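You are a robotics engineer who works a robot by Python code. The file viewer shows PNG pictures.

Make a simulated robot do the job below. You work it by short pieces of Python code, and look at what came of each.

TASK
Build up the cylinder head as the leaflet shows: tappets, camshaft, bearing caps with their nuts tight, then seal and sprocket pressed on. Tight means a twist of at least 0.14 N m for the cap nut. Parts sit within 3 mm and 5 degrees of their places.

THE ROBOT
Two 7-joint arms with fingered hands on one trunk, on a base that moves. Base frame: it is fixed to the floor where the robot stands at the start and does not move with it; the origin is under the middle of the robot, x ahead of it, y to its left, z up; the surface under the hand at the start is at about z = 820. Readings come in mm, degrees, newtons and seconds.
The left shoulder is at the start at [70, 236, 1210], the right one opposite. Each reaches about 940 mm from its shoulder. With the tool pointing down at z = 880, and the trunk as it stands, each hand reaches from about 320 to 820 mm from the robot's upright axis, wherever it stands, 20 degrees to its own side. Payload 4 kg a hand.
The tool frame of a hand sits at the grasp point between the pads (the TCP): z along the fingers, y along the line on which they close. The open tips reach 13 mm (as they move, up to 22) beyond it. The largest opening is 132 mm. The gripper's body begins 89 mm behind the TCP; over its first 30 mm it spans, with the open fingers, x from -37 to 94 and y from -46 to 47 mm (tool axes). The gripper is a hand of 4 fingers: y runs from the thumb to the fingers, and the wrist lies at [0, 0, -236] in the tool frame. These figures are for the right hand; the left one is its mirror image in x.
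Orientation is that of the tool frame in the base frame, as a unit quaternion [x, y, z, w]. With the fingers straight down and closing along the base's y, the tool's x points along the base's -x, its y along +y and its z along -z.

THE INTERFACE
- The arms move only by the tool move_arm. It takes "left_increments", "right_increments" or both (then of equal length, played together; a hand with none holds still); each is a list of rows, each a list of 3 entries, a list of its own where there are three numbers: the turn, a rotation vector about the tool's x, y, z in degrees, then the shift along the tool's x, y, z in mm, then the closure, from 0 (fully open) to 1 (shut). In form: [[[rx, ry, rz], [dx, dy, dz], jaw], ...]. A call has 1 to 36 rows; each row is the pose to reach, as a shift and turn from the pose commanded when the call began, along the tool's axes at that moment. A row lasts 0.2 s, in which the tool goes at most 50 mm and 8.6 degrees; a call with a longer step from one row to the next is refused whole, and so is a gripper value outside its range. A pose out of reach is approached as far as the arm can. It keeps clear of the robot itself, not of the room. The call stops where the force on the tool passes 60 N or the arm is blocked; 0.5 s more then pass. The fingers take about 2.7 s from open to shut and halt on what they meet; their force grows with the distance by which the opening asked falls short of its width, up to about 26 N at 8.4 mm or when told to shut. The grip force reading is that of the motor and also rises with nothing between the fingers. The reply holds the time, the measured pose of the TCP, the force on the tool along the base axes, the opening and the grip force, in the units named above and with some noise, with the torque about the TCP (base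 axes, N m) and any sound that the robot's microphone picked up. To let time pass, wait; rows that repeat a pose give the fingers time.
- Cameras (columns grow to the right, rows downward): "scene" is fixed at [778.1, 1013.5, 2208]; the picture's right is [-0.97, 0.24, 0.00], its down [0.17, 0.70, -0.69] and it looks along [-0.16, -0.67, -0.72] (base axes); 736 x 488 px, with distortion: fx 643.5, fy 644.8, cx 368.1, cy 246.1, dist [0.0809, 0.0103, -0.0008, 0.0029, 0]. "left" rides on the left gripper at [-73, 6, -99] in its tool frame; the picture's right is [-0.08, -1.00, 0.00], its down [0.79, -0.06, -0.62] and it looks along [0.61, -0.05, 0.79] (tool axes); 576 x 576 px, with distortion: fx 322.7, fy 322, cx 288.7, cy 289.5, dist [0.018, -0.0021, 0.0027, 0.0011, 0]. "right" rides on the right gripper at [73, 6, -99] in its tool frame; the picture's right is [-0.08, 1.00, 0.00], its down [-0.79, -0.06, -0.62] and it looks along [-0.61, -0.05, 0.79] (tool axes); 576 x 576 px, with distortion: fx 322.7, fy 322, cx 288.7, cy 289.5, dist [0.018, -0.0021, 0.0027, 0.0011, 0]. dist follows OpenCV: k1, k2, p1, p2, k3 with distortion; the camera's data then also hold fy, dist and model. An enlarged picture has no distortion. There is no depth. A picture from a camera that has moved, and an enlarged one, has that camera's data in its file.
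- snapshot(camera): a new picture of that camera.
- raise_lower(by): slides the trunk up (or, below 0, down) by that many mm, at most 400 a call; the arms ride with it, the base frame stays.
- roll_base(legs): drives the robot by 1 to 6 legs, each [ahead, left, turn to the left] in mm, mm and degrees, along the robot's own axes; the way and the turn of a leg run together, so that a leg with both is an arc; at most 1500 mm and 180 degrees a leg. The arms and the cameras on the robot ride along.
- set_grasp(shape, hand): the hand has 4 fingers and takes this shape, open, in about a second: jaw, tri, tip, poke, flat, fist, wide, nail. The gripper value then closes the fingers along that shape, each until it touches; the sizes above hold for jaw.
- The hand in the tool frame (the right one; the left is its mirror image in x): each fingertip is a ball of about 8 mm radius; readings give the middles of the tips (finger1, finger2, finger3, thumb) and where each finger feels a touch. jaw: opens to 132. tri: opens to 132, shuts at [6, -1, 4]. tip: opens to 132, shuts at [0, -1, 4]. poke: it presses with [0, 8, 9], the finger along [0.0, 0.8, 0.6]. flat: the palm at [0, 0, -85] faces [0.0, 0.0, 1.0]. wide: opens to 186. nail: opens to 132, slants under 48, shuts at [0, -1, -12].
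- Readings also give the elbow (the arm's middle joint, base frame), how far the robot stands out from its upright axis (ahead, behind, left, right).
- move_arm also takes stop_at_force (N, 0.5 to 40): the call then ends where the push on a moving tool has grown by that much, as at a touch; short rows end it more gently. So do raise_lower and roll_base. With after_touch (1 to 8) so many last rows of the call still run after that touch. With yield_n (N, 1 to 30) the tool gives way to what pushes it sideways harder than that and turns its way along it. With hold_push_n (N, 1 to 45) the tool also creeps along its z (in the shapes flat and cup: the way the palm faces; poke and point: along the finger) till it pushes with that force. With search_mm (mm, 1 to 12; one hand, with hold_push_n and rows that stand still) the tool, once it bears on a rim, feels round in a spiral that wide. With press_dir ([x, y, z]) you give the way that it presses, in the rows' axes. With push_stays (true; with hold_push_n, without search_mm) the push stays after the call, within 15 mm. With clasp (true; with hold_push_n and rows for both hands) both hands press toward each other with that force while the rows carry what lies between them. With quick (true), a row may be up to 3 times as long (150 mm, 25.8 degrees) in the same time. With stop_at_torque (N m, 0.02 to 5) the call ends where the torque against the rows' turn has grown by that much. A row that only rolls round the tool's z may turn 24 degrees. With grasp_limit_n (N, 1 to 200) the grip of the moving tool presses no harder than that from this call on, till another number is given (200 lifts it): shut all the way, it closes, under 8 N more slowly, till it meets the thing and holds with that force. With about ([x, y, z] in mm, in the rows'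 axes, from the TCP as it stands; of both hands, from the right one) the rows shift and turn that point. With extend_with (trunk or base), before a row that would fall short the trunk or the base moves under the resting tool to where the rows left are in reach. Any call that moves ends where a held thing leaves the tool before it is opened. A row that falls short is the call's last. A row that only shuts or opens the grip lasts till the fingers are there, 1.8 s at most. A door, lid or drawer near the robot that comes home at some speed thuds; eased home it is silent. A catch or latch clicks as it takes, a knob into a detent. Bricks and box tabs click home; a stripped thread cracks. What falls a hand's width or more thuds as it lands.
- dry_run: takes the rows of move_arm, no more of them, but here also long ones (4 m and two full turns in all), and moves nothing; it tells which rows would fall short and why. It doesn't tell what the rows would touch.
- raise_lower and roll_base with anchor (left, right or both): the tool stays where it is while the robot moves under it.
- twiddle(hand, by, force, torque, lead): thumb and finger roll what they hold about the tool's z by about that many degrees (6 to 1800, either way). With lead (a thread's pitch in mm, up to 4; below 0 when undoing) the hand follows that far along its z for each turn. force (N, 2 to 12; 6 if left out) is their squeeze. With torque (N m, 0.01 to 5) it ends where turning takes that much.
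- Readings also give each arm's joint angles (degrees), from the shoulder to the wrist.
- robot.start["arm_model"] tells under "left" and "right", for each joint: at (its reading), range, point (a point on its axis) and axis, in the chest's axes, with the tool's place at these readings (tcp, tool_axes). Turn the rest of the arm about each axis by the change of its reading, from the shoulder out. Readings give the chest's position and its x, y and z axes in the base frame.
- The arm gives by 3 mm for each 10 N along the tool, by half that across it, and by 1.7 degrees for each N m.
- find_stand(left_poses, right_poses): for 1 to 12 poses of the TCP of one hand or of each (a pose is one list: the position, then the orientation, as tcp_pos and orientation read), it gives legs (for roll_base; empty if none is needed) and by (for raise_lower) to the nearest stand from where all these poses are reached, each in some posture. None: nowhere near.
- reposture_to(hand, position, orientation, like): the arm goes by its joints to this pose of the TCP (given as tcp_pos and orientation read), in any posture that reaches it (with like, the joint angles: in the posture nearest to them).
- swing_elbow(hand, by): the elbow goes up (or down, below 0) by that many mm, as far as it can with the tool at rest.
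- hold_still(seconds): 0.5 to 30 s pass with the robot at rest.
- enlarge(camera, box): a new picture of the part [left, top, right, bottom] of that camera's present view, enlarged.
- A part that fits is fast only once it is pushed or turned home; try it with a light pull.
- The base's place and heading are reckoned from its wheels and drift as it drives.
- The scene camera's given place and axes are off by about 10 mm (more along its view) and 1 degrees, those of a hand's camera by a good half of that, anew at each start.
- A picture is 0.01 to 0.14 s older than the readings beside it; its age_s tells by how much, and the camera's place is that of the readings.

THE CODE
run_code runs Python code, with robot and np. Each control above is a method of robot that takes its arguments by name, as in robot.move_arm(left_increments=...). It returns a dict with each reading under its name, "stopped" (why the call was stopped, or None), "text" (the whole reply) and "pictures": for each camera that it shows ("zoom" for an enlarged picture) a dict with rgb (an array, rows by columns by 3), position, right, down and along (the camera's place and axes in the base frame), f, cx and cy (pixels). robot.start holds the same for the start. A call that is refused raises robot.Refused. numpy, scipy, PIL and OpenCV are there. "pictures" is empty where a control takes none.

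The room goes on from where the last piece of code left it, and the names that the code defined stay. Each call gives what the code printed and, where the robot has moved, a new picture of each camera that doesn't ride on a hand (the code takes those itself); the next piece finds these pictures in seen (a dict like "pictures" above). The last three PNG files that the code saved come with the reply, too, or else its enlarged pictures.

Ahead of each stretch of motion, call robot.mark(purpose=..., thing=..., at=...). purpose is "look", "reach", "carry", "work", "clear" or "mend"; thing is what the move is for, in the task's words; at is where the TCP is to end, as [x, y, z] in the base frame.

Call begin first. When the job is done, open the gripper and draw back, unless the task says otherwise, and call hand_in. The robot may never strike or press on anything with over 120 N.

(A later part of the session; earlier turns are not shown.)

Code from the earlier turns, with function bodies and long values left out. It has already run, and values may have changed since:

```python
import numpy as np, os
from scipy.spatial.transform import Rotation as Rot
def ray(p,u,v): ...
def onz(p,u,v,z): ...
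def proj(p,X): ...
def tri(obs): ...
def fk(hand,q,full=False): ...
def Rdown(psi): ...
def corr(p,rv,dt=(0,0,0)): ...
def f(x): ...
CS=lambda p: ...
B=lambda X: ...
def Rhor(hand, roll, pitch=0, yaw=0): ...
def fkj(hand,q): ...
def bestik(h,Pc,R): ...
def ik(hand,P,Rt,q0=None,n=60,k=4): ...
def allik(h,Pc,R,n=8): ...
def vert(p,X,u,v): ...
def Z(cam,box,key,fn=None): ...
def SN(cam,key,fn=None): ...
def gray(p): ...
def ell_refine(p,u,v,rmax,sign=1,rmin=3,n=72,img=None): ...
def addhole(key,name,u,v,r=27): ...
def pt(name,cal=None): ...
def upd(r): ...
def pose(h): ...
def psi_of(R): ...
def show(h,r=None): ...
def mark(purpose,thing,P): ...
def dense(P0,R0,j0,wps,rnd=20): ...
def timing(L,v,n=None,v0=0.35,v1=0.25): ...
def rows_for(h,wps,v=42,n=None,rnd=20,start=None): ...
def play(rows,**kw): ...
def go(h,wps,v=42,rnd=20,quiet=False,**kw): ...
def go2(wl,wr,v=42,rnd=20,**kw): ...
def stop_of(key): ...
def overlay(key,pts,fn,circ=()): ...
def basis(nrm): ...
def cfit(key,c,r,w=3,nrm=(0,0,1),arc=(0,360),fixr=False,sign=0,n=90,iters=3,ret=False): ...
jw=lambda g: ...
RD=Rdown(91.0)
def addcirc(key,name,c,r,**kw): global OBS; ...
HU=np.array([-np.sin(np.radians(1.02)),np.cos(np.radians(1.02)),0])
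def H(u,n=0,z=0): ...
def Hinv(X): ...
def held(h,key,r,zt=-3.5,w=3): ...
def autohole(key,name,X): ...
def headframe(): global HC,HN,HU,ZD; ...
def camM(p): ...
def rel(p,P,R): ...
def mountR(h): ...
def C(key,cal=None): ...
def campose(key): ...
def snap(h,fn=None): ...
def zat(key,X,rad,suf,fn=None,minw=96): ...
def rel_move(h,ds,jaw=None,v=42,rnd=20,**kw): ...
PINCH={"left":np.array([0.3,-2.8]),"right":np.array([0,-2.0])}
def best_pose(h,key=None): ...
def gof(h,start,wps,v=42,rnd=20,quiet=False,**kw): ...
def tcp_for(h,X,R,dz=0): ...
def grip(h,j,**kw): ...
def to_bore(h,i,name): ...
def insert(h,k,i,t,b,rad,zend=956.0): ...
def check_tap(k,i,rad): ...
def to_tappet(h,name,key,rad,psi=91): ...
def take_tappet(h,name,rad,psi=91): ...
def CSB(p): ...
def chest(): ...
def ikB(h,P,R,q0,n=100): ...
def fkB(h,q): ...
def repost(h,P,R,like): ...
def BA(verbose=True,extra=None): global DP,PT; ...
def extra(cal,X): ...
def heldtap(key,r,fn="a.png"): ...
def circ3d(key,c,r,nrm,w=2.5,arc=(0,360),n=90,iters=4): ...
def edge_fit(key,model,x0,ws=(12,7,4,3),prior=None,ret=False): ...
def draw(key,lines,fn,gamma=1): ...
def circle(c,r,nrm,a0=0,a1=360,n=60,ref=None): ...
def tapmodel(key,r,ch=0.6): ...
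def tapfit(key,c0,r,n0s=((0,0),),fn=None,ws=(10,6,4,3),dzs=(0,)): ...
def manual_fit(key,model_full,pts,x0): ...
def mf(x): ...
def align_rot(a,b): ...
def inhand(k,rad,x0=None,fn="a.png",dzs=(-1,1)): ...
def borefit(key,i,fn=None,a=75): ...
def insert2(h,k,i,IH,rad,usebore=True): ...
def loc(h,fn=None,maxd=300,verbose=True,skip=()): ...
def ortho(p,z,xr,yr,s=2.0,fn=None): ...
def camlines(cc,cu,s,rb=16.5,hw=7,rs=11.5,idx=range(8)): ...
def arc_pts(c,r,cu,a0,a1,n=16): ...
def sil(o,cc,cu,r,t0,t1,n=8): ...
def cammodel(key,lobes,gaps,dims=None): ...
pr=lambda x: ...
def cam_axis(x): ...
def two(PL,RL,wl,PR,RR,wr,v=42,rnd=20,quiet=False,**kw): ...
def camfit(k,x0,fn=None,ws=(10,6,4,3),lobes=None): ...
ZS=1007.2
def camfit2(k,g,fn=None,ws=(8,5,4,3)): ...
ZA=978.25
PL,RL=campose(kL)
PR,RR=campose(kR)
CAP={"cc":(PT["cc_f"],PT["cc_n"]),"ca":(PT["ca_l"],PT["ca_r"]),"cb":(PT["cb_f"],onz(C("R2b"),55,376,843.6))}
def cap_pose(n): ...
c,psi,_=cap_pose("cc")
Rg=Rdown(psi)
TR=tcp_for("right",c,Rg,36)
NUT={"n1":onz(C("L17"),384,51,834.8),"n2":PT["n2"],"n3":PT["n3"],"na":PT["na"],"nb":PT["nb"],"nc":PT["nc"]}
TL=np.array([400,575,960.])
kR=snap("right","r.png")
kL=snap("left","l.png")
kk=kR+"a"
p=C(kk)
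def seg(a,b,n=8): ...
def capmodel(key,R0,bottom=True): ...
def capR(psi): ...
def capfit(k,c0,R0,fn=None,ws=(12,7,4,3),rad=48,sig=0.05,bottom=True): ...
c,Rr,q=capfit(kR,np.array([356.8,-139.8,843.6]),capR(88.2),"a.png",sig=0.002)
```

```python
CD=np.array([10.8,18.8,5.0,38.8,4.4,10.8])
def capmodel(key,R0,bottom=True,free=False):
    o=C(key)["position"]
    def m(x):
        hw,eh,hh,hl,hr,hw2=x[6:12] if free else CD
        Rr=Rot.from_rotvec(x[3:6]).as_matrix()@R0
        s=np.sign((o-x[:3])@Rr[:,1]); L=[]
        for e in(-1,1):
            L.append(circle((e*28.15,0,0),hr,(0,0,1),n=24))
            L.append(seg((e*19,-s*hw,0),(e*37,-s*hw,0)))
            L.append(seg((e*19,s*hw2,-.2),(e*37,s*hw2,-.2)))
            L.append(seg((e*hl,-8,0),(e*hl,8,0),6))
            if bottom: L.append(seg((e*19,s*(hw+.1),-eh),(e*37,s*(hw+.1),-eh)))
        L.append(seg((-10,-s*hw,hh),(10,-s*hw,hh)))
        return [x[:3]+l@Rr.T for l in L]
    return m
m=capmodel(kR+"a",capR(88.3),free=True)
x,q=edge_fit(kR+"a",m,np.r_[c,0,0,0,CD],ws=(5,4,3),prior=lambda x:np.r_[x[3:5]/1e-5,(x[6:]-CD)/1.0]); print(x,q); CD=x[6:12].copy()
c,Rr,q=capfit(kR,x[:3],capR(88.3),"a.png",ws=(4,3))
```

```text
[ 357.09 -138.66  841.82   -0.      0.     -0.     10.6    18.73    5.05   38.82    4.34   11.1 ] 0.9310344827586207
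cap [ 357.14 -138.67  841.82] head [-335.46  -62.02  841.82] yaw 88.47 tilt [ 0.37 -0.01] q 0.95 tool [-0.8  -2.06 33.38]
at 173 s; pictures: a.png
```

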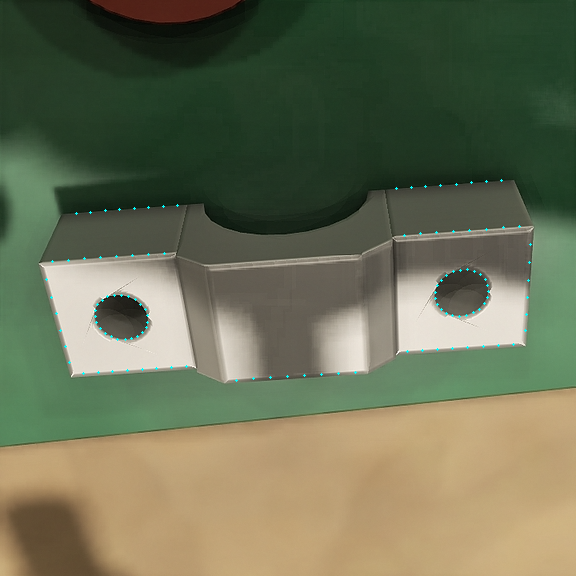

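```python
PINCH["right"]=np.array([0.3,-1.2]); PINCH["left"]=np.array([0.0,-1.2])
def take_cap(k,c,Rr):
    psi=np.degrees(np.arctan2(-Rr[0,0],Rr[1,0])); Rg=Rdown(psi); P,R=campose(k); T=tcp_for("right",c,Rg,-1.5)
    gof("right",(P,R),[((T[0],T[1],P[2]-14),Rg,None),(T,Rg,jw(88))],v=20,rnd=6,quiet=True)
    r=grip("right",1.0,grasp_limit_n=16); show("right",r)
    k=snap("right"); P,R=campose(k); c,Rr,q=capfit(k,P+R@np.r_[PINCH["right"],-1.5],Rr,"b.png")
    return k,(R.T@(c-P),R.T@Rr)
kR,IHC=take_cap(kR,c,Rr)
Rp=Rdown(90.9); T=H(191.9,0,ZS+19+8)-Rp@IHC[0]
P,R=best_pose("right",kR)
wps=[(P+[0,0,70],R,1),((380,-75,1060),Rp,1),((410,100,1075),Rp,1),((T[0],T[1]-25,1068),Rp,1),(T+[0,0,12],Rp,1),(T,Rp,1),(T-[0,0,40],Rp,1)]
print(robot.dry_run(right_increments=rows_for("right",wps,rnd=30,start=(P,R)))["text"])
```

```text
right t 175.7 P [ 355.59 -139.78  842.7 ] psi 88.6 z [-0.001, -0.002, -1.0] F [ 0.79 -0.48  0.9 ] T [-0.01  0.01  0.  ] gap 71.9 grip 16.7 stopped: None
   tips [[22.8, 87.7, -0.2], [-0.5, 41.6, 4.9], [-22.9, 88.0, -0.9], [0.0, -47.9, 3.7]] q [92.7, 70.1, -124.6, 123.4, -62.0, -16.3, -38.9]
   > right_touch: [-, [0.4, 37.3, 5.0], -, [-0.6, -41.3, 3.7]]
   > right joints allow a turn about the tool's z of: [210.0, -130.0]
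cap [ 358.5  -139.82  843.6 ] head [-336.64  -60.68  843.6 ] yaw 88.19 tilt [-0.21 -0.38] q 0.80 tool [ 0.19 -2.46 -0.98]
every row is in reach
right fingertips at the last pose, as now bent (base frame): [[484.0, 24.0, 995.0], [533.0, 8.0, 989.0], [517.0, 56.0, 995.0], [597.0, -56.0, 990.0]]
at 176 s; pictures: scene, b.png
```

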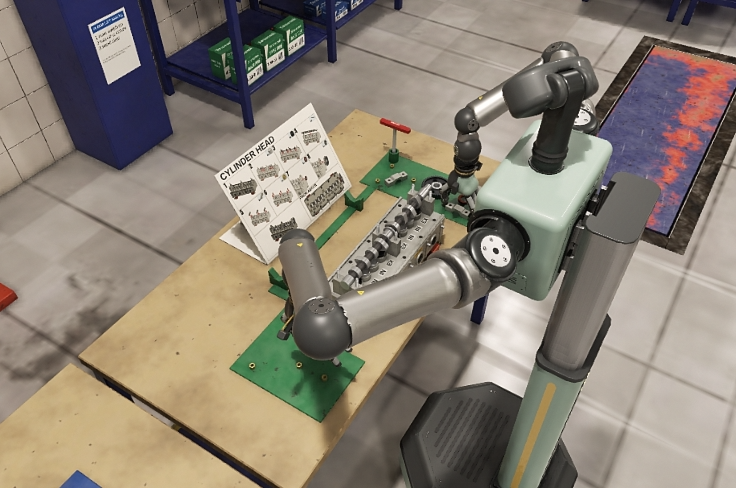

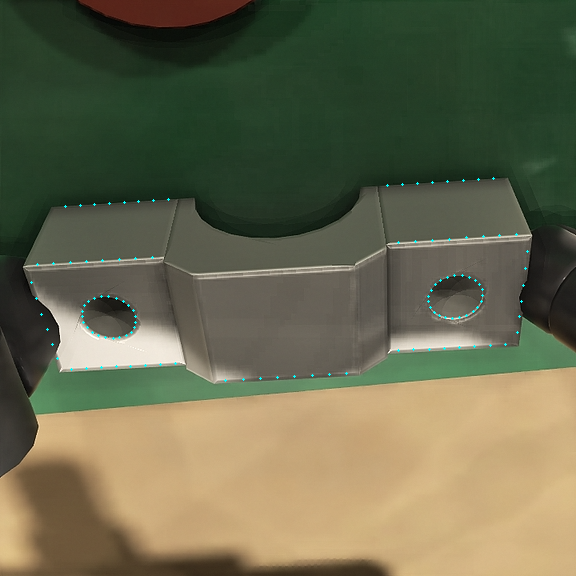

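```python
mark("carry","bearing cap",T-[0,0,37])
r=gof("right",(P,R),wps[:-1],rnd=30)
kR=loc("right","r.png"); P,R=campose(kR); c,Rr,q=capfit(kR,P+R@IHC[0],R@IHC[1],"a.png")
```

```text
right t 180.9 P [ 407.44  390.1  1033.3 ] psi 90.8 z [0.003, 0.001, -1.0] F [-0.2 -0.5 -1. ] T [ 0.01  0.01 -0.01] gap 71.6 grip 15.8 stopped: None
   tips [[23.3, 83.4, 1.3], [-0.5, 41.6, 4.9], [-22.6, 88.9, -1.2], [0.8, -47.6, 3.8]] q [114.9, -18.0, -107.3, 84.3, -66.8, 25.6, 14.1]
   > right_touch: [-, [-0.1, 37.3, 5.1], -, [-0.1, -41.2, 3.6]]
   > right joints allow a turn about the tool's z of: [160.0, -50.0]
R19 marks ['N0', 'F0'] corr [ 1.6  -2.21  0.46] res 0.81 TCP(head) [ 192.58   -3.01 1032.99] psi 90.6 z [0.002, 0.002, -1.0]
cap [ 410.26  390.02 1034.45] head [ 192.3    -0.4  1034.45] yaw 91.33 tilt [ 1.24 -0.36] q 0.68 tool [ 0.26 -2.61 -1.46]
at 181 s; pictures: scene, r.png, a.png
```

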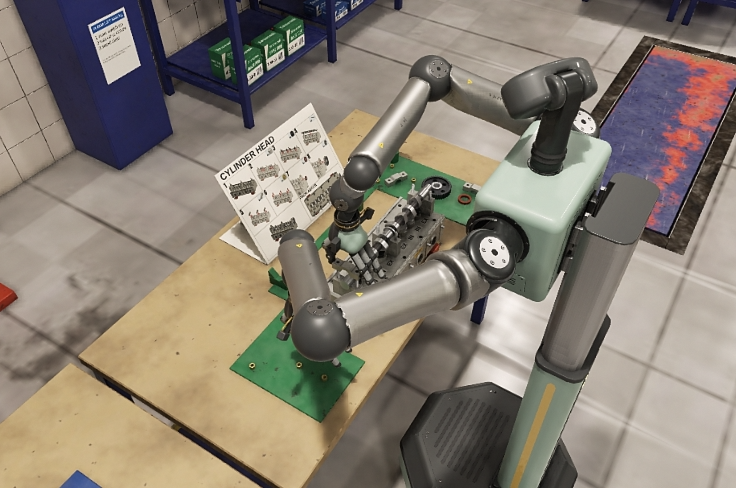

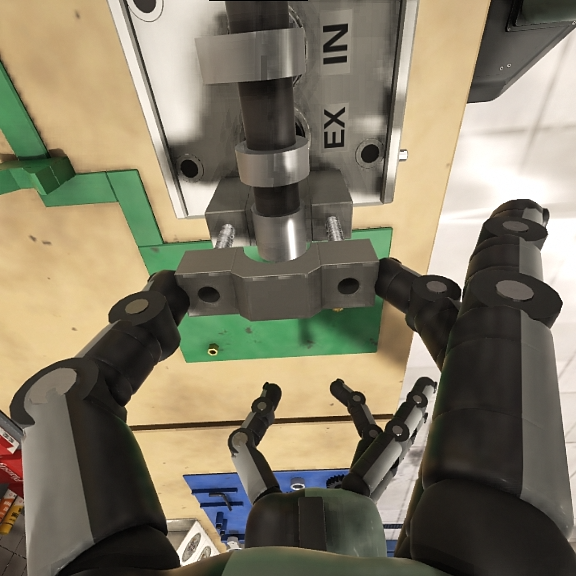

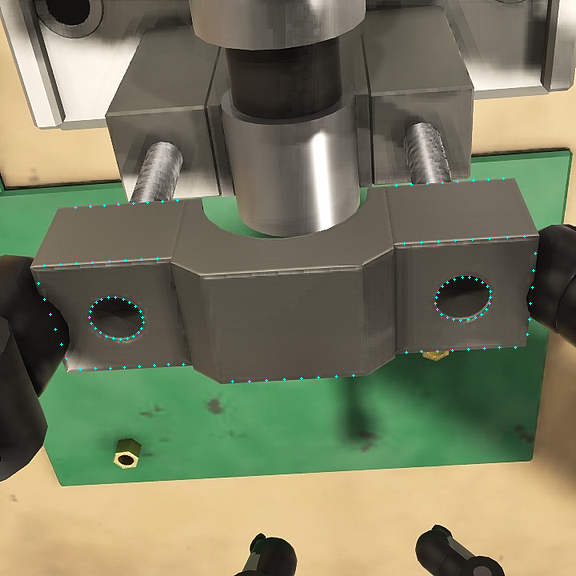

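```python
def capmodel(key,R0,bottom=True,free=False,ends=False):
    o=C(key)["position"]
    def m(x):
        hw,eh,hh,hl,hr,hw2=CD
        Rr=Rot.from_rotvec(x[3:6]).as_matrix()@R0
        s=np.sign((o-x[:3])@Rr[:,1]); L=[]
        for e in(-1,1):
            L.append(circle((e*28.15,0,0),hr,(0,0,1),n=24))
            L.append(seg((e*19,-s*hw,0),(e*37,-s*hw,0)))
            L.append(seg((e*19,s*hw2,-.2),(e*37,s*hw2,-.2)))
            L.append(seg((e*hl,s*6,0),(e*hl,s*10,0),3))
            L.append(seg((e*39,s*11,-3),(e*39,s*11,-17),6))
            if bottom: L.append(seg((e*19,s*(hw+.1),-eh),(e*37,s*(hw+.1),-eh),12))
        L.append(seg((-10,-s*hw,hh),(10,-s*hw,hh)))
        return [x[:3]+l@Rr.T for l in L]
    return m
def capfit(k,c0,R0,fn=None,wss=((12,7,4,3),(6,4,3)),rad=48,sig=0.03,bottom=True):
    kk=zat(k,np.array(c0)-[0,0,5],rad,"a"); m=capmodel(kk,R0,bottom); out=[]
    for ws in wss:
        for dy in(-.008,.008): out.append(edge_fit(kk,m,np.r_[c0,0,0,dy],ws=ws,prior=lambda x:x[3:5]/sig))
    x,q=max(out,key=lambda t:t[1])
    if fn: draw(kk,m(x),fn)
    Rr=Rot.from_rotvec(x[3:6]).as_matrix()@R0; P,R=campose(k)
    print("cap",x[:3],"head",Hinv(x[:3]),"yaw %.2f"%np.degrees(np.arctan2(-Rr[0,0],Rr[1,0])),"tilt",np.degrees(Rr[:2,2]),"q %.2f"%q,"tool",R.T@(x[:3]-P))
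    return x[:3],Rr,q
c,Rr,q=capfit(kR,P+R@IHC[0],R@IHC[1],"a.png")
def towerlines(key,u0,d=np.zeros(3),studs=True):
    o=C(key)["position"]; s=np.sign(Hinv(o)[0]-u0); L=[]
    for e in(-1,1):
        L.append(seg(H(u0+s*11,e*18,ZA),H(u0+s*11,e*37,ZA))+d)
        L.append(seg(H(u0+s*9,e*39,ZA),H(u0-s*4,e*39,ZA))+d)
        if studs: L+=[l+d for l in sil(o,H(u0,e*28.2,0),np.array([0,0,1.]),3.9,ZA+4,ZA+14,5)]
    return L
kk=zat(kR,H(191.9,0,ZA+5),52,"w"); x,q=edge_fit(kk,lambda x:towerlines(kk,191.9,x),np.zeros(3),ws=(8,5,3),prior=lambda x:x/0.5); print(x,q); draw(kk,towerlines(kk,191.9,x),"b.png")
kL=loc("left"); kk=zat(kL,H(191.9,0,1005),48,"w"); 
draw(kk,[seg(c+Rr@[e*39,s_*11,-18.7],c+Rr@[e*17,s_*11,-18.7]) for e in(-1,1) for s_ in(-1,)]+[circle(c+Rr@[e*28.15,0,0],4.3,(0,0,1),n=16) for e in(-1,1)]+[circle(H(191.9,e*28.2,ZS),2.8,(0,0,1),n=12) for e in(-1,1)],"c.png")
```

```text
cap [ 410.09  389.78 1034.86] head [ 192.07   -0.58 1034.86] yaw 90.35 tilt [-0.35 -0.23] q 0.82 tool [ 0.49 -2.43 -1.87]
[-0.05  0.52 -1.4 ] 0.9230769230769231
L59 marks [] corr [0. 0. 0.] res 0.00 TCP(head) [377.75  -6.64 956.22] psi 90.8 z [0.0, -0.002, -1.0]
at 181 s; pictures: a.png, b.png, c.png
```

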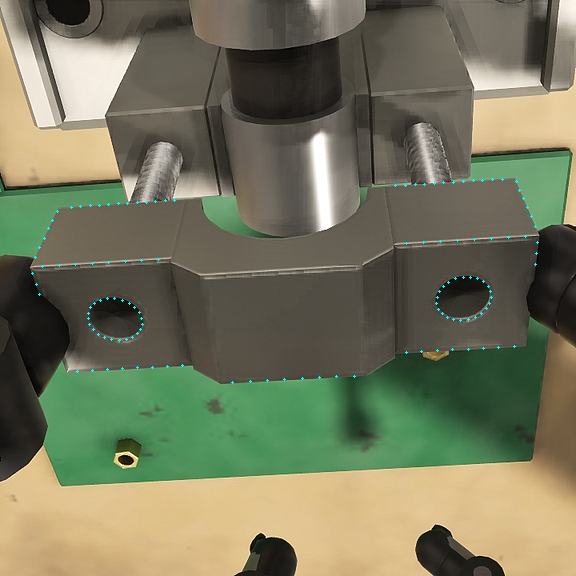

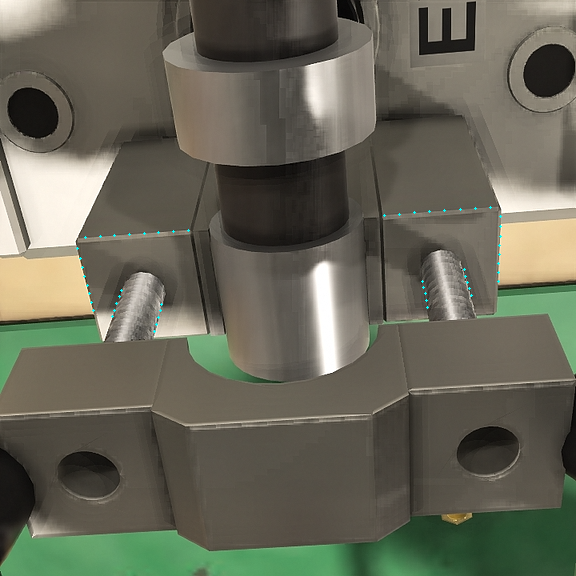

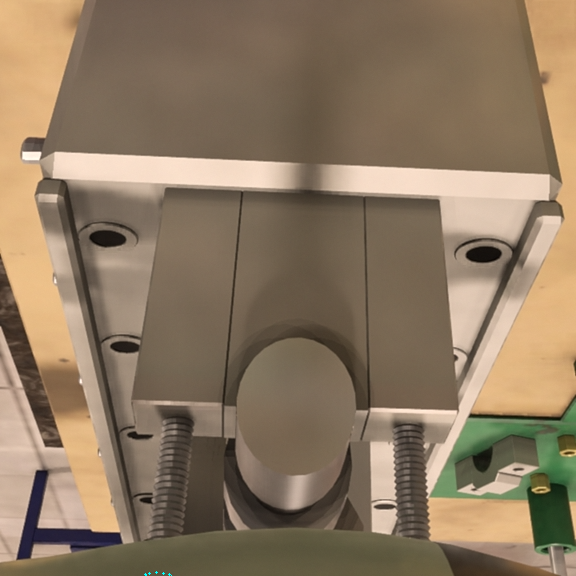

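```python
def cap_target(k,c,Rr,u0,zbot):
    """TCP pose that puts the cap level on the tower's axis with its underside at zbot"""
    P,R=campose(k); Rt=capR(90+np.degrees(np.arctan2(-HU[0],HU[1]))); Q=Rt@Rr.T; R2=Q@R
    return H(u0,0,zbot+18.8)-R2@(R.T@(c-P)),R2
P,R=campose(kR); T,R2=cap_target(kR,c,Rr,191.9,ZS+3); print(T-P,np.degrees(Rot.from_matrix(R2@R.T).as_rotvec()))
T2=T.copy(); T2[2]-=ZS+3-ZA+1.5
r=gof("right",(P,R),[(T,R2,1),(T2,R2,1)],v=4.5,rnd=1.5,stop_at_force=5)
kR=loc("right","r.png"); P,R=campose(kR); c,Rr,q=capfit(kR,P+R@IHC[0],R@IHC[1],"a.png",bottom=True)
```

```text
[ 0.57 -0.19 -5.85] [-0.23  0.35  0.57]
right t 183.6 P [408.78 390.47 995.9 ] psi 91.5 z [-0.002, 0.001, -1.0] F [0.6  2.63 0.2 ] T [-0.03 -0.   -0.08] gap 71.6 grip 16.1 stopped: None
   tips [[23.3, 83.4, 1.3], [-0.5, 41.6, 4.9], [-22.6, 88.9, -1.2], [0.8, -47.6, 3.8]] q [110.8, -19.1, -110.4, 83.5, -64.6, 22.5, 13.2]
   > right_touch: [-, [-0.1, 36.9, 5.1], -, [-0.1, -41.0, 3.0]]
   > right joints allow a turn about the tool's z of: [160.0, -40.0]
R20 marks ['N0', 'F0', 'SLf', 'SLn'] corr [ 0.97 -0.25  0.19] res 0.98 TCP(head) [191.84  -2.29 994.39] psi 91.5 z [-0.005, -0.001, -1.0]
cap [410.96 389.07 996.75] head [191.35   0.28 996.75] yaw 91.34 tilt [0.53 0.34] q 0.78 tool [ 0.52 -2.55 -2.37]
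at 184 s; pictures: scene, r.png, a.png
```

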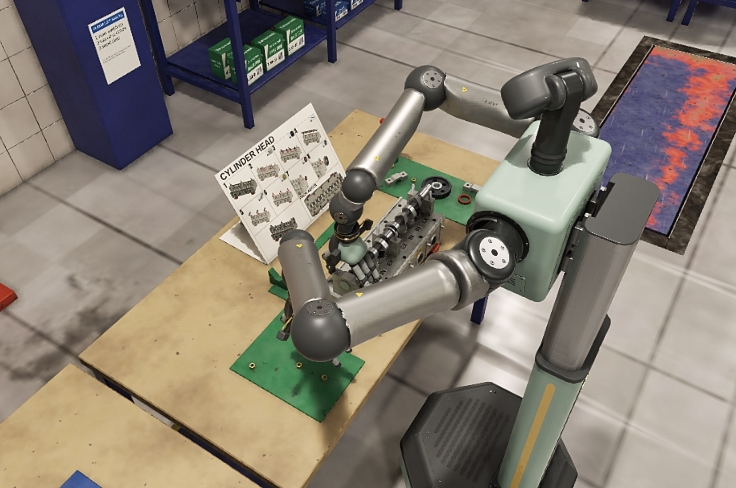

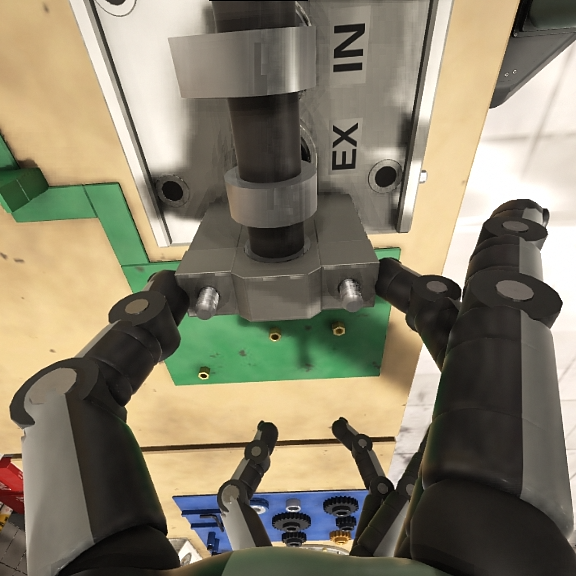

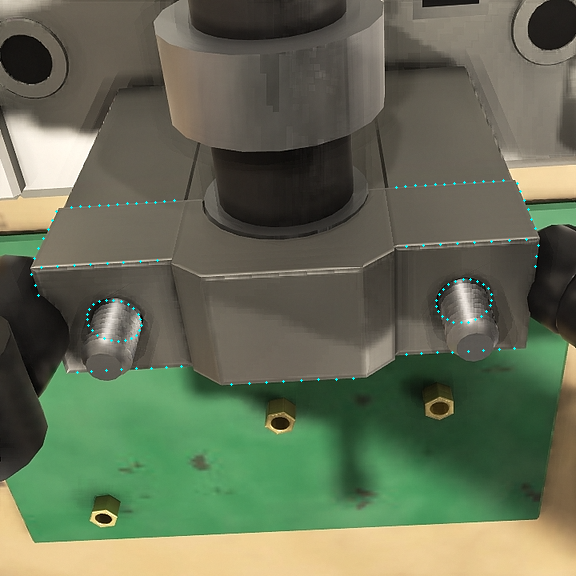

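```python
mark("clear","bearing cap",P+[0,0,60]); grip("right",jw(94))
kR=loc("right"); P,R=campose(kR); capfit(kR,H(191.9,0,996.5),capR(90.9),"c.png")
def to_cap(k,name,psi=None,via=None):
    c,ps,_=cap_pose(name); ps=ps if psi is None else psi; Rg=Rdown(ps); T=tcp_for("right",c,Rg,34); P,R=best_pose("right",k)
    mark("reach","bearing cap",T-[0,0,36])
    via=via or [((385,-80,1040),Rg,None)]
    gof("right",(P,R),[(P+[0,0,35],R,None),(P+[0,-25,55],R,None)]+via+[(T+[0,0,50],Rg,jw(96)),(T,Rg,jw(96))],rnd=30,quiet=True)
    k=snap("right","r.png"); c,Rr,q=capfit(k,c,capR(ps),"a.png",sig=0.004,wss=((20,12,7,4,3),(12,7,4,3))); return k,c,Rr
kR,c,Rr=to_cap(kR,"cb")
```

```text
R21 marks ['N0', 'F0', 'SLn'] corr [ 0.38 -0.49  0.67] res 1.06 TCP(head) [191.33  -2.28 994.19] psi 91.5 z [-0.002, -0.001, -1.0]
cap [410.76 389.82 996.27] head [192.1    0.09 996.27] yaw 91.36 tilt [0.79 2.86] q 0.82 tool [-0.74 -2.37 -2.09]
cap [ 355.96 -256.46  841.91] head [-453.21  -65.1   841.91] yaw 90.85 tilt [-0.08  0.06] q 0.97 tool [-0.14 -2.04 35.2 ]
at 191 s; pictures: scene, c.png, r.png, a.png
```

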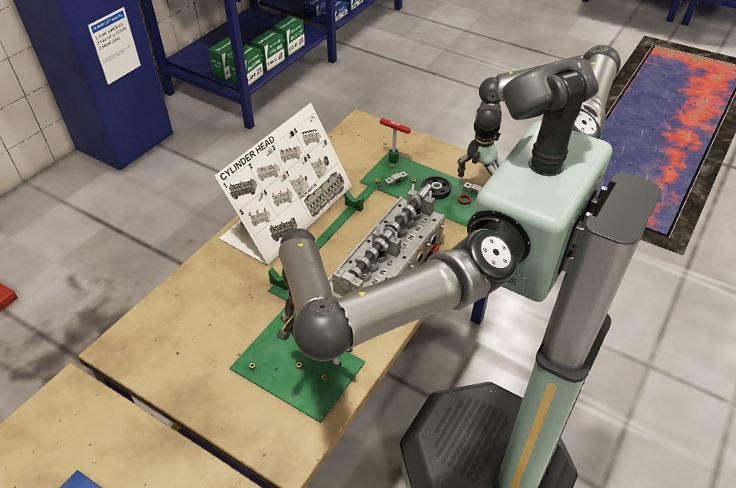

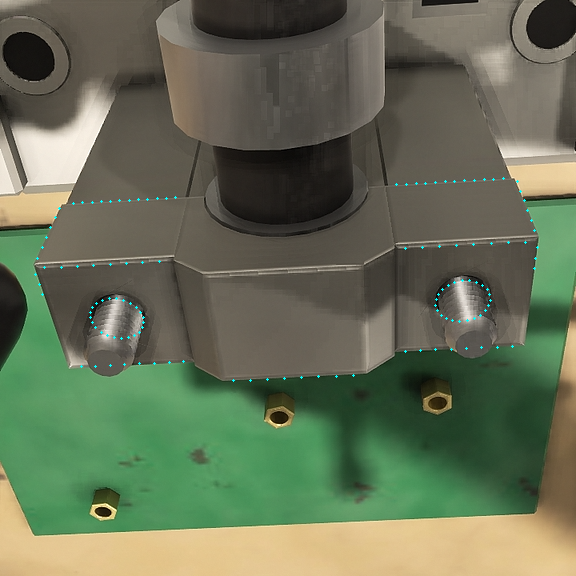

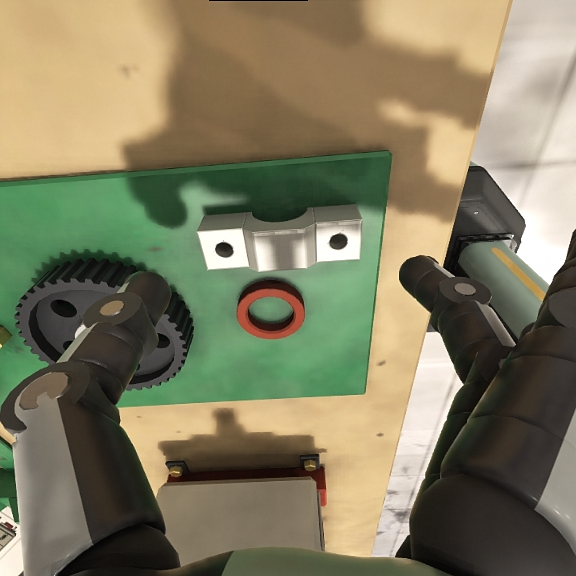

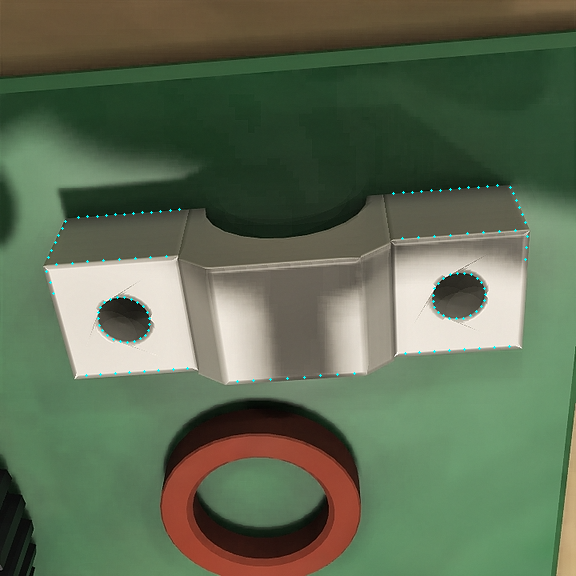

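```python
SEALPIC=zat(kR,(357,-198,830),28,"s"); SPRPIC=zat(kR,(466,-199,838),60,"p")
kR,IHC=take_cap(kR,c,Rr)
def cap_to_tower(k,IHC,u0,via):
    Rp=Rdown(90.9); P,R=best_pose("right",k)
    Q=capR(90.92)@(R@IHC[1]).T; dz=Rot.from_matrix(Q).as_rotvec()[2]; Rp=Rot.from_rotvec([0,0,dz]).as_matrix()@Rdown(psi_of(R))
    T=H(u0,0,ZS+19+8)-Rp@IHC[0]; mark("carry","bearing cap",T-[0,0,37])
    gof("right",(P,R),[(P+[0,0,70],R,1)]+via+[((T[0],T[1]-25,1068),Rp,1),(T+[0,0,12],Rp,1),(T,Rp,1)],rnd=30)
    k=loc("right","r.png"); P,R=campose(k); c,Rr,q=capfit(k,P+R@IHC[0],R@IHC[1],"a.png")
    kk=zat(k,H(u0,0,ZA+5),52,"w"); x,q=edge_fit(kk,lambda x:towerlines(kk,u0,x),np.zeros(3),ws=(8,5,3),prior=lambda x:x/0.5); print("tower",x,q); draw(kk,towerlines(kk,u0,x),"b.png")
    return k,c,Rr
kR,c,Rr=cap_to_tower(kR,IHC,0,[((385,-90,1060),RD,1)])
```

```text
right t 193.4 P [ 355.72 -258.38  840.8 ] psi 91.1 z [0.001, -0.003, -1.0] F [ 1.13 -0.12  0.3 ] T [-0.01 -0.02  0.03] gap 72.7 grip 15.5 stopped: None
   tips [[23.0, 95.7, -6.4], [-0.3, 43.1, 5.5], [-23.2, 95.7, -6.4], [-0.3, -48.1, 3.9]] q [109.3, 83.8, -138.8, 113.5, -61.7, -9.5, -64.1]
   > right_touch: [-, [0.8, 37.4, 5.4], -, [-0.1, -41.6, 4.7]]
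   > right joints allow a turn about the tool's z of: [230.0, -100.0]
cap [ 357.88 -256.52  842.64] head [-453.31  -63.17  842.64] yaw 90.44 tilt [-0.67 -0.9 ] q 0.85 tool [ 0.65 -1.98 -3.26]
right t 198.0 P [ 411.23  196.03 1032.6 ] psi 91.5 z [-0.0, 0.004, -1.0] F [ 0.34  0.64 -1.4 ] T [-0.03  0.01  0.03] gap 73.3 grip 15.9 stopped: None
   tips [[22.7, 78.4, 3.0], [-0.3, 43.1, 5.5], [-22.8, 85.7, 1.4], [0.1, -47.3, 2.7]] q [117.0, 13.2, -109.7, 116.8, -66.1, 17.3, 11.9]
   > right_touch: [-, [0.0, 37.6, 4.7], -, [-0.3, -39.8, 3.1]]
   > right joints allow a turn about the tool's z of: [160.0, -190.0]
R24 marks ['N2', 'F2', 'F3'] corr [0.79 0.43 0.13] res 0.16 TCP(head) [  -1.16   -3.53 1032.66] psi 91.6 z [0.0, 0.005, -1.0]
cap [ 412.22  195.84 1036.39] head [  -1.88   -1.57 1036.39] yaw 91.52 tilt [-0.09 -1.39] q 0.73 tool [ 0.72 -1.95 -3.73]
tower [-0.03  0.69 -0.3 ] 0.9615384615384616
at 198 s; pictures: scene, r.png, a.png, b.png
```

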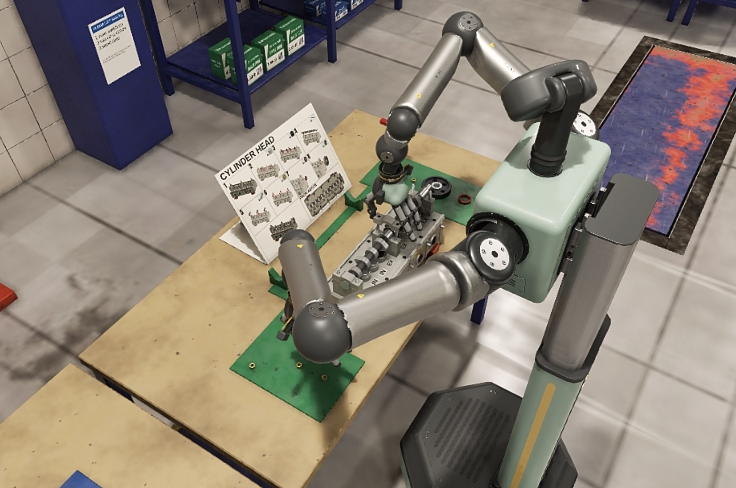

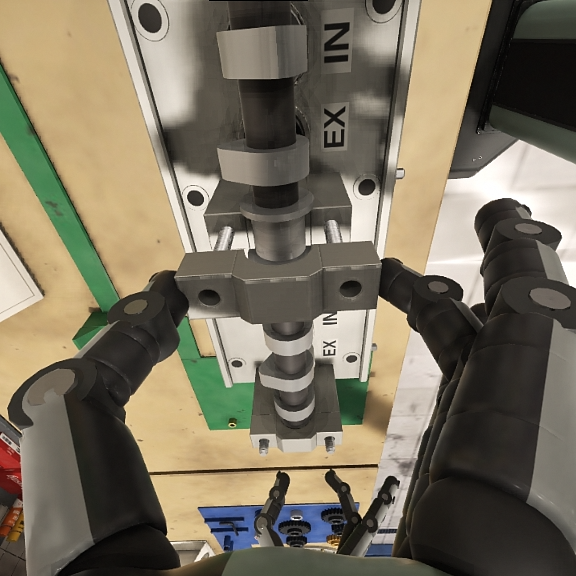

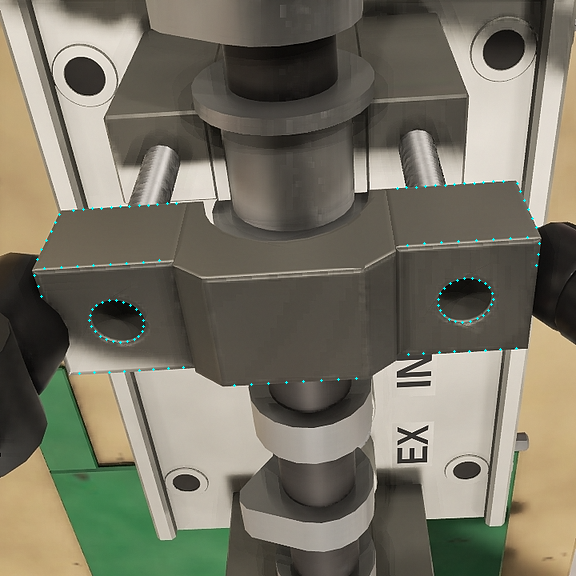

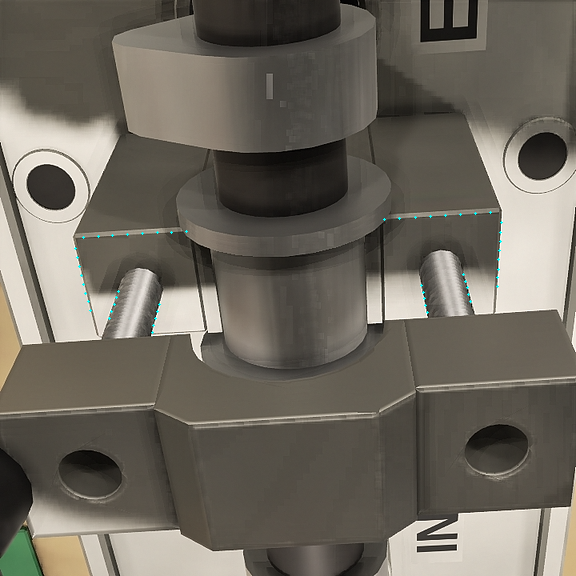

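```python
def soften(Rr,f=0.5):
    up=Rr[:,2]; Q=align_rot(up,up*f+np.array([0,0,1.])*(1-f)); return Q@Rr
def place_cap(k,c,Rr,u0,IHC):
    for stage in range(2):
        P,R=campose(k); Rs=soften(Rr); b=c-18.8*Rr[:,2]; c2=b+18.8*Rs[:,2]
        T,R2=cap_target(k,c2,Rs,u0,ZS+2.5); e=np.linalg.norm((H(u0)-b)[:2]); print("err %.2f"%e)
        if e<0.9 or stage==1:
            T2=T.copy(); T2[2]-=ZS+2.5-ZA+2.2
            r=gof("right",(P,R),[(T,R2,1),(T2,R2,1)],v=4.5,rnd=1.5,stop_at_force=5); break
        gof("right",(P,R),[(T+[0,0,1.5],R2,1)],v=5,quiet=True)
        k=loc("right"); P,R=campose(k); c,Rr,q=capfit(k,P+R@IHC[0],R@IHC[1])
    k=loc("right","r.png"); P,R=campose(k); c,Rr,q=capfit(k,P+R@IHC[0],R@IHC[1],"a.png"); return k,c,Rr
P,R=campose(kR); IHC=(R.T@(c-P),R.T@Rr)
kR,c,Rr=place_cap(kR,c,Rr,0.25,IHC)
```

```text
err 2.27
R25 marks ['N2', 'F2', 'F3'] corr [ 0.3  -0.23  1.71] res 0.47 TCP(head) [   0.38   -2.46 1026.71] psi 91.0 z [0.003, -0.004, -1.0]
cap [ 413.23  197.3  1030.53] head [  -0.44   -0.53 1030.53] yaw 90.96 tilt [-0.23 -1.11] q 0.80 tool [ 0.84 -1.94 -3.81]
err 0.56
right t 201.5 P [411.82 198.66 993.6 ] psi 91.0 z [-0.002, -0.016, -1.0] F [-0.06 -0.92  0.9 ] T [-0.03  0.04  0.02] gap 73.4 grip 15.4 stopped: None
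   tips [[22.7, 78.4, 3.0], [-0.3, 43.1, 5.5], [-22.7, 86.0, 1.1], [0.1, -47.3, 2.7]] q [113.1, 10.1, -113.2, 114.6, -64.5, 13.2, 12.2]
   > right_touch: [-, [-0.2, 38.4, 4.8], -, [-0.1, -40.6, 3.3]]
   > right joints allow a turn about the tool's z of: [160.0, -200.0]
R26 marks ['N1', 'N2', 'F1', 'F2', 'SMf', 'SMn'] corr [-0.58 -0.39  0.87] res 0.84 TCP(head) [  1.13  -1.69 992.56] psi 91.0 z [-0.002, -0.018, -1.0]
cap [414.06 197.77 996.89] head [  0.02   0.31 996.89] yaw 91.00 tilt [ 0.27 -1.06] q 0.82 tool [ 1.19 -1.98 -4.31]
at 202 s; pictures: scene, r.png, a.png
```

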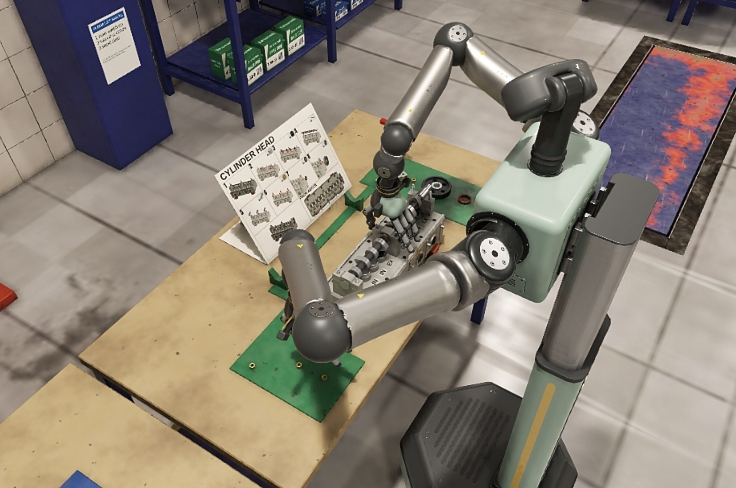

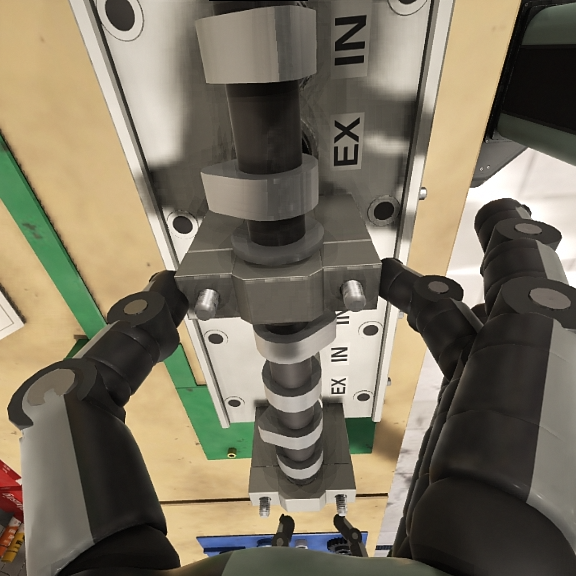

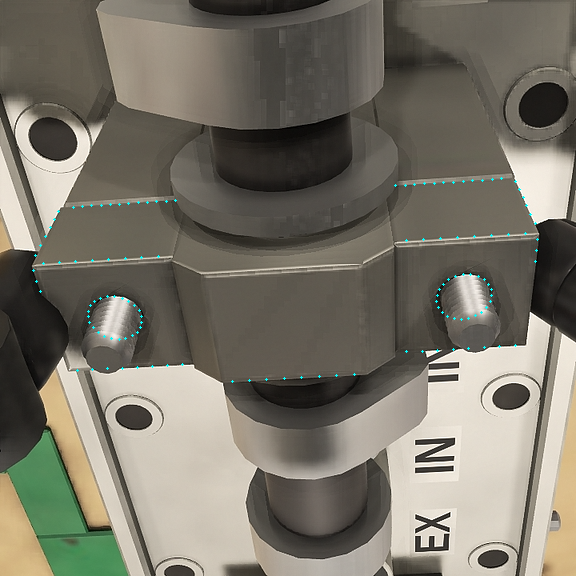

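```python
print(tri([(C("R2"),394,318),(C("R1"),281,213)]))
P,R=campose(kR); mark("clear","bearing cap",P+[0,0,60]); grip("right",jw(94))
kR=loc("right",verbose=False)
CAP["ca"]=(PT["ca_r"],PT["ca_l"]); print(cap_pose("ca"))
kR,c,Rr=to_cap(kR,"ca",via=[((500,-20,1040),Rdown(25),None),((585,-140,985),Rdown(-20),None)])
```

```text
(array([ 601.36, -253.12,  969.41]), array([0.26, 0.26]))
(array([ 596.89, -164.79,  843.64]), np.float64(-22.708691586765767), np.float64(56.12544726850783))
cap [ 596.99 -164.29  844.2 ] head [-364.93  177.38  844.2 ] yaw -22.48 tilt [-1.37  0.04] q 0.85 tool [-0.12 -1.92 34.78]
at 209 s; pictures: scene, r.png, a.png
```

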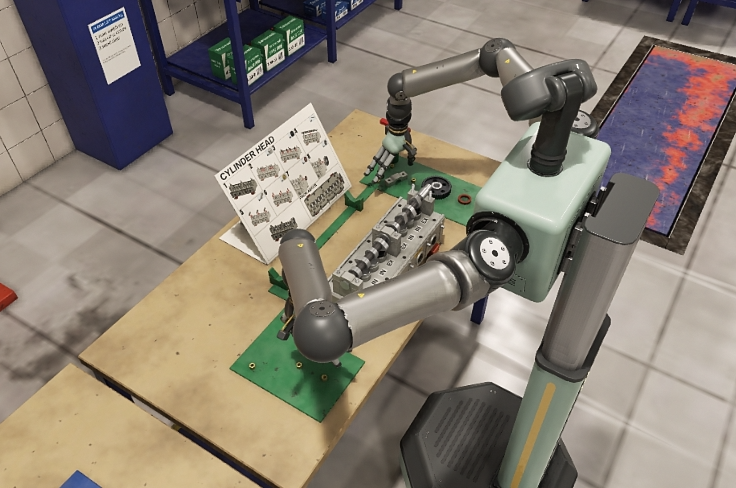

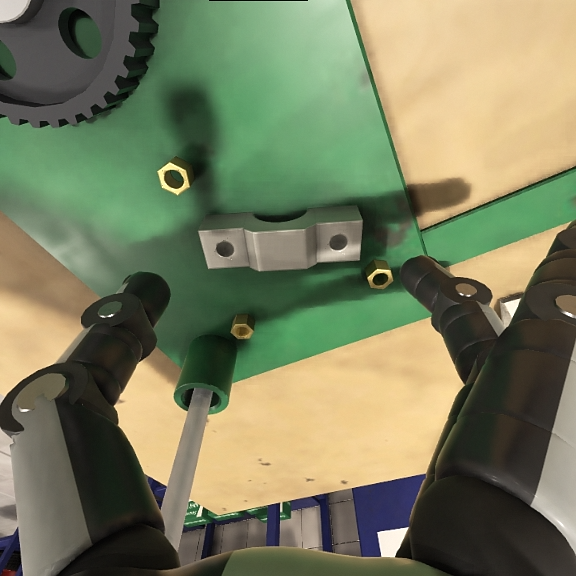

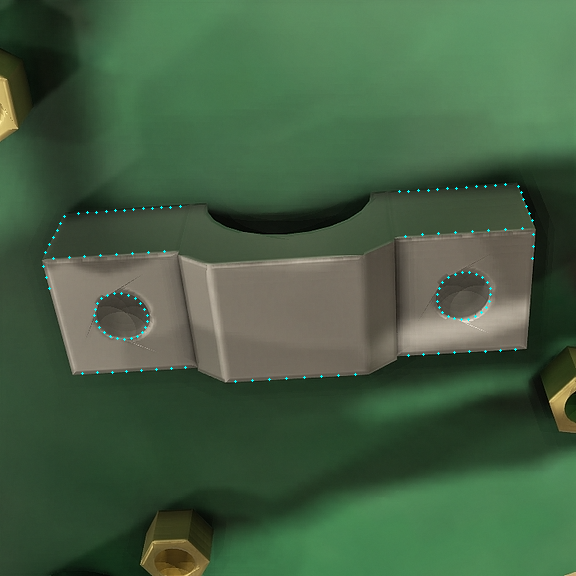

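```python
NUTPIC={"nc":zat(kR,NUT["nc"],14,"nc"),"nb":zat(kR,NUT["nb"],14,"nb"),"na":zat(kR,NUT["na"],14,"na")}
kR,IHC=take_cap(kR,c,soften(Rr,0))
kR,c,Rr=cap_to_tower(kR,IHC,-191.9,[((560,-135,975),Rdown(0),1),((470,-80,1050),Rdown(60),1)])
```

```text
right t 211.9 P [ 597.33 -165.41  843.1 ] psi -22.6 z [0.0, 0.008, -1.0] F [-0.2 -0.5 -0.1] T [ 0.01 -0.04  0.01] gap 71.5 grip 15.9 stopped: None
   tips [[23.6, 91.0, -2.6], [0.4, 41.9, 5.0], [-22.6, 93.2, -4.1], [0.1, -47.1, 3.0]] q [92.4, 41.3, -123.8, 71.3, -59.3, 11.8, 55.8]
   > right_touch: [-, [0.2, 36.7, 4.6], -, [0.3, -41.1, 4.2]]
   > right joints allow a turn about the tool's z of: [130.0, -240.0]
cap [ 595.37 -165.64  843.51] head [-366.26  175.75  843.51] yaw -22.41 tilt [-1.61  0.21] q 0.82 tool [-0.31 -2.31 -1.55]
right t 216.5 P [ 413.9     6.12 1032.5 ] psi 90.5 z [0.004, -0.006, -1.0] F [ 0.57 -0.13 -0.6 ] T [ 0.01  0.04 -0.05] gap 80.7 grip 16.3 stopped: None
   tips [[23.0, 77.4, 4.4], [0.4, 41.9, 5.0], [-22.9, 79.0, 3.4], [0.2, -46.8, 3.3]] q [123.7, 43.0, -121.0, 129.8, -69.7, 13.8, -7.3]
   > right_touch: [-, [-0.3, 37.3, 4.2], -, [0.3, -40.4, 4.4]]
   > right joints allow a turn about the tool's z of: [180.0, -160.0]
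R30 marks ['N4'] corr [-0.42 -0.96 -0.26] res 0.33 TCP(head) [-191.19   -2.98 1031.01] psi 90.6 z [0.002, -0.006, -1.0]
cap [ 416.21    7.09 1032.65] head [-190.67   -0.61 1032.65] yaw 90.79 tilt [-0.31 -0.43] q 0.77 tool [-0.53 -2.36 -1.63]
tower [-0.08  0.74 -0.93] 0.9230769230769231
at 217 s; pictures: scene, r.png, a.png, b.png
```

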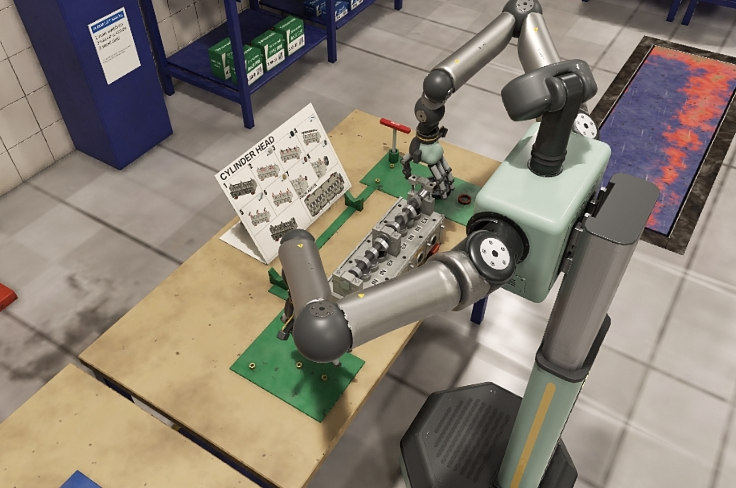

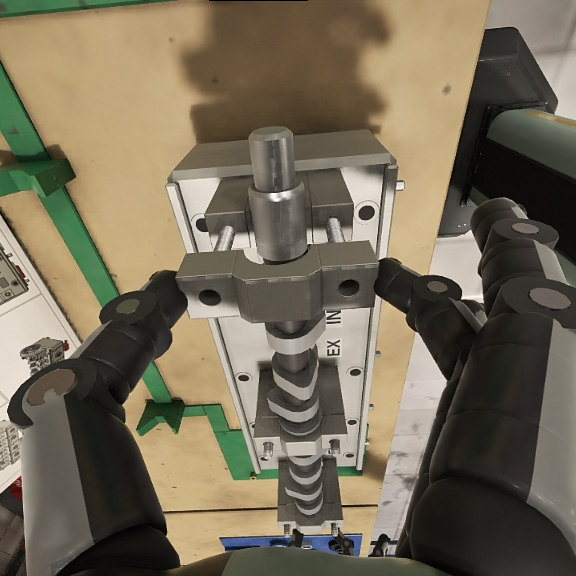

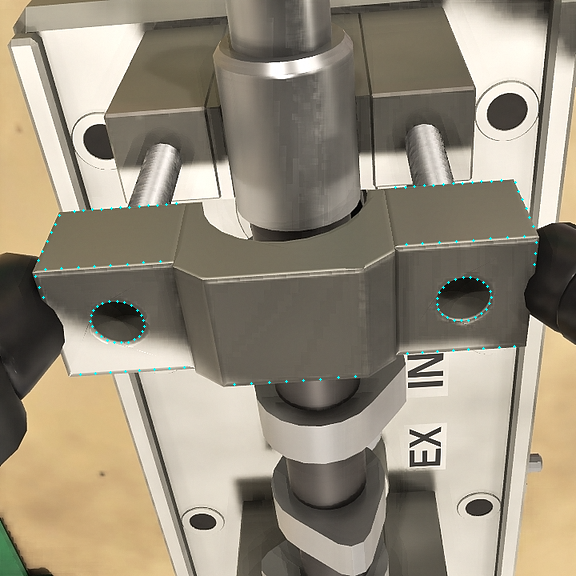

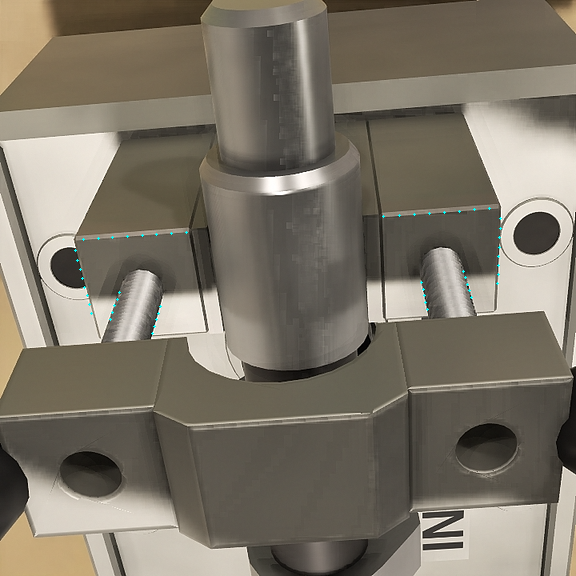

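```python
NOSEPIC=zat(kR,H(-222,0,ZA),36,"nose","c.png")
P,R=campose(kR); IHC=(R.T@(c-P),R.T@Rr)
kR,c,Rr=place_cap(kR,c,Rr,-191.8,IHC)
```

```text
err 1.37
R31 marks ['N4'] corr [-0.41 -1.05 -0.29] res 0.35 TCP(head) [-192.07   -2.44 1028.95] psi 90.5 z [0.004, -0.005, -1.0]
cap [ 416.75    6.21 1030.59] head [-191.56   -0.09 1030.59] yaw 90.64 tilt [-0.51 -0.47] q 0.78 tool [-0.52 -2.35 -1.63]
err 0.40
right t 219.7 P [415.06   4.16 994.  ] psi 91.1 z [-0.006, -0.009, -1.0] F [-1.27 -0.44  2.7 ] T [ 0.01  0.11 -0.03] gap 80.8 grip 15.7 stopped: None
   tips [[23.0, 77.4, 4.4], [0.4, 41.9, 5.0], [-22.9, 79.0, 3.4], [0.2, -46.8, 3.3]] q [119.4, 41.7, -123.9, 128.2, -67.0, 9.1, -8.7]
   > right_touch: [-, [-0.7, 36.9, 4.3], -, [-0.6, -40.5, 4.2]]
   > right joints allow a turn about the tool's z of: [180.0, -160.0]
R32 marks ['N3', 'N4', 'F3', 'SRf', 'SRn'] corr [-0.01 -0.88  0.93] res 0.78 TCP(head) [-192.89   -1.68  994.37] psi 91.0 z [-0.006, -0.012, -1.0]
cap [417.51   4.95 997.03] head [-192.83    0.65  997.03] yaw 91.50 tilt [ 0.57 -0.96] q 0.80 tool [-0.02 -2.31 -2.67]
at 220 s; pictures: scene, c.png, r.png, a.png
```

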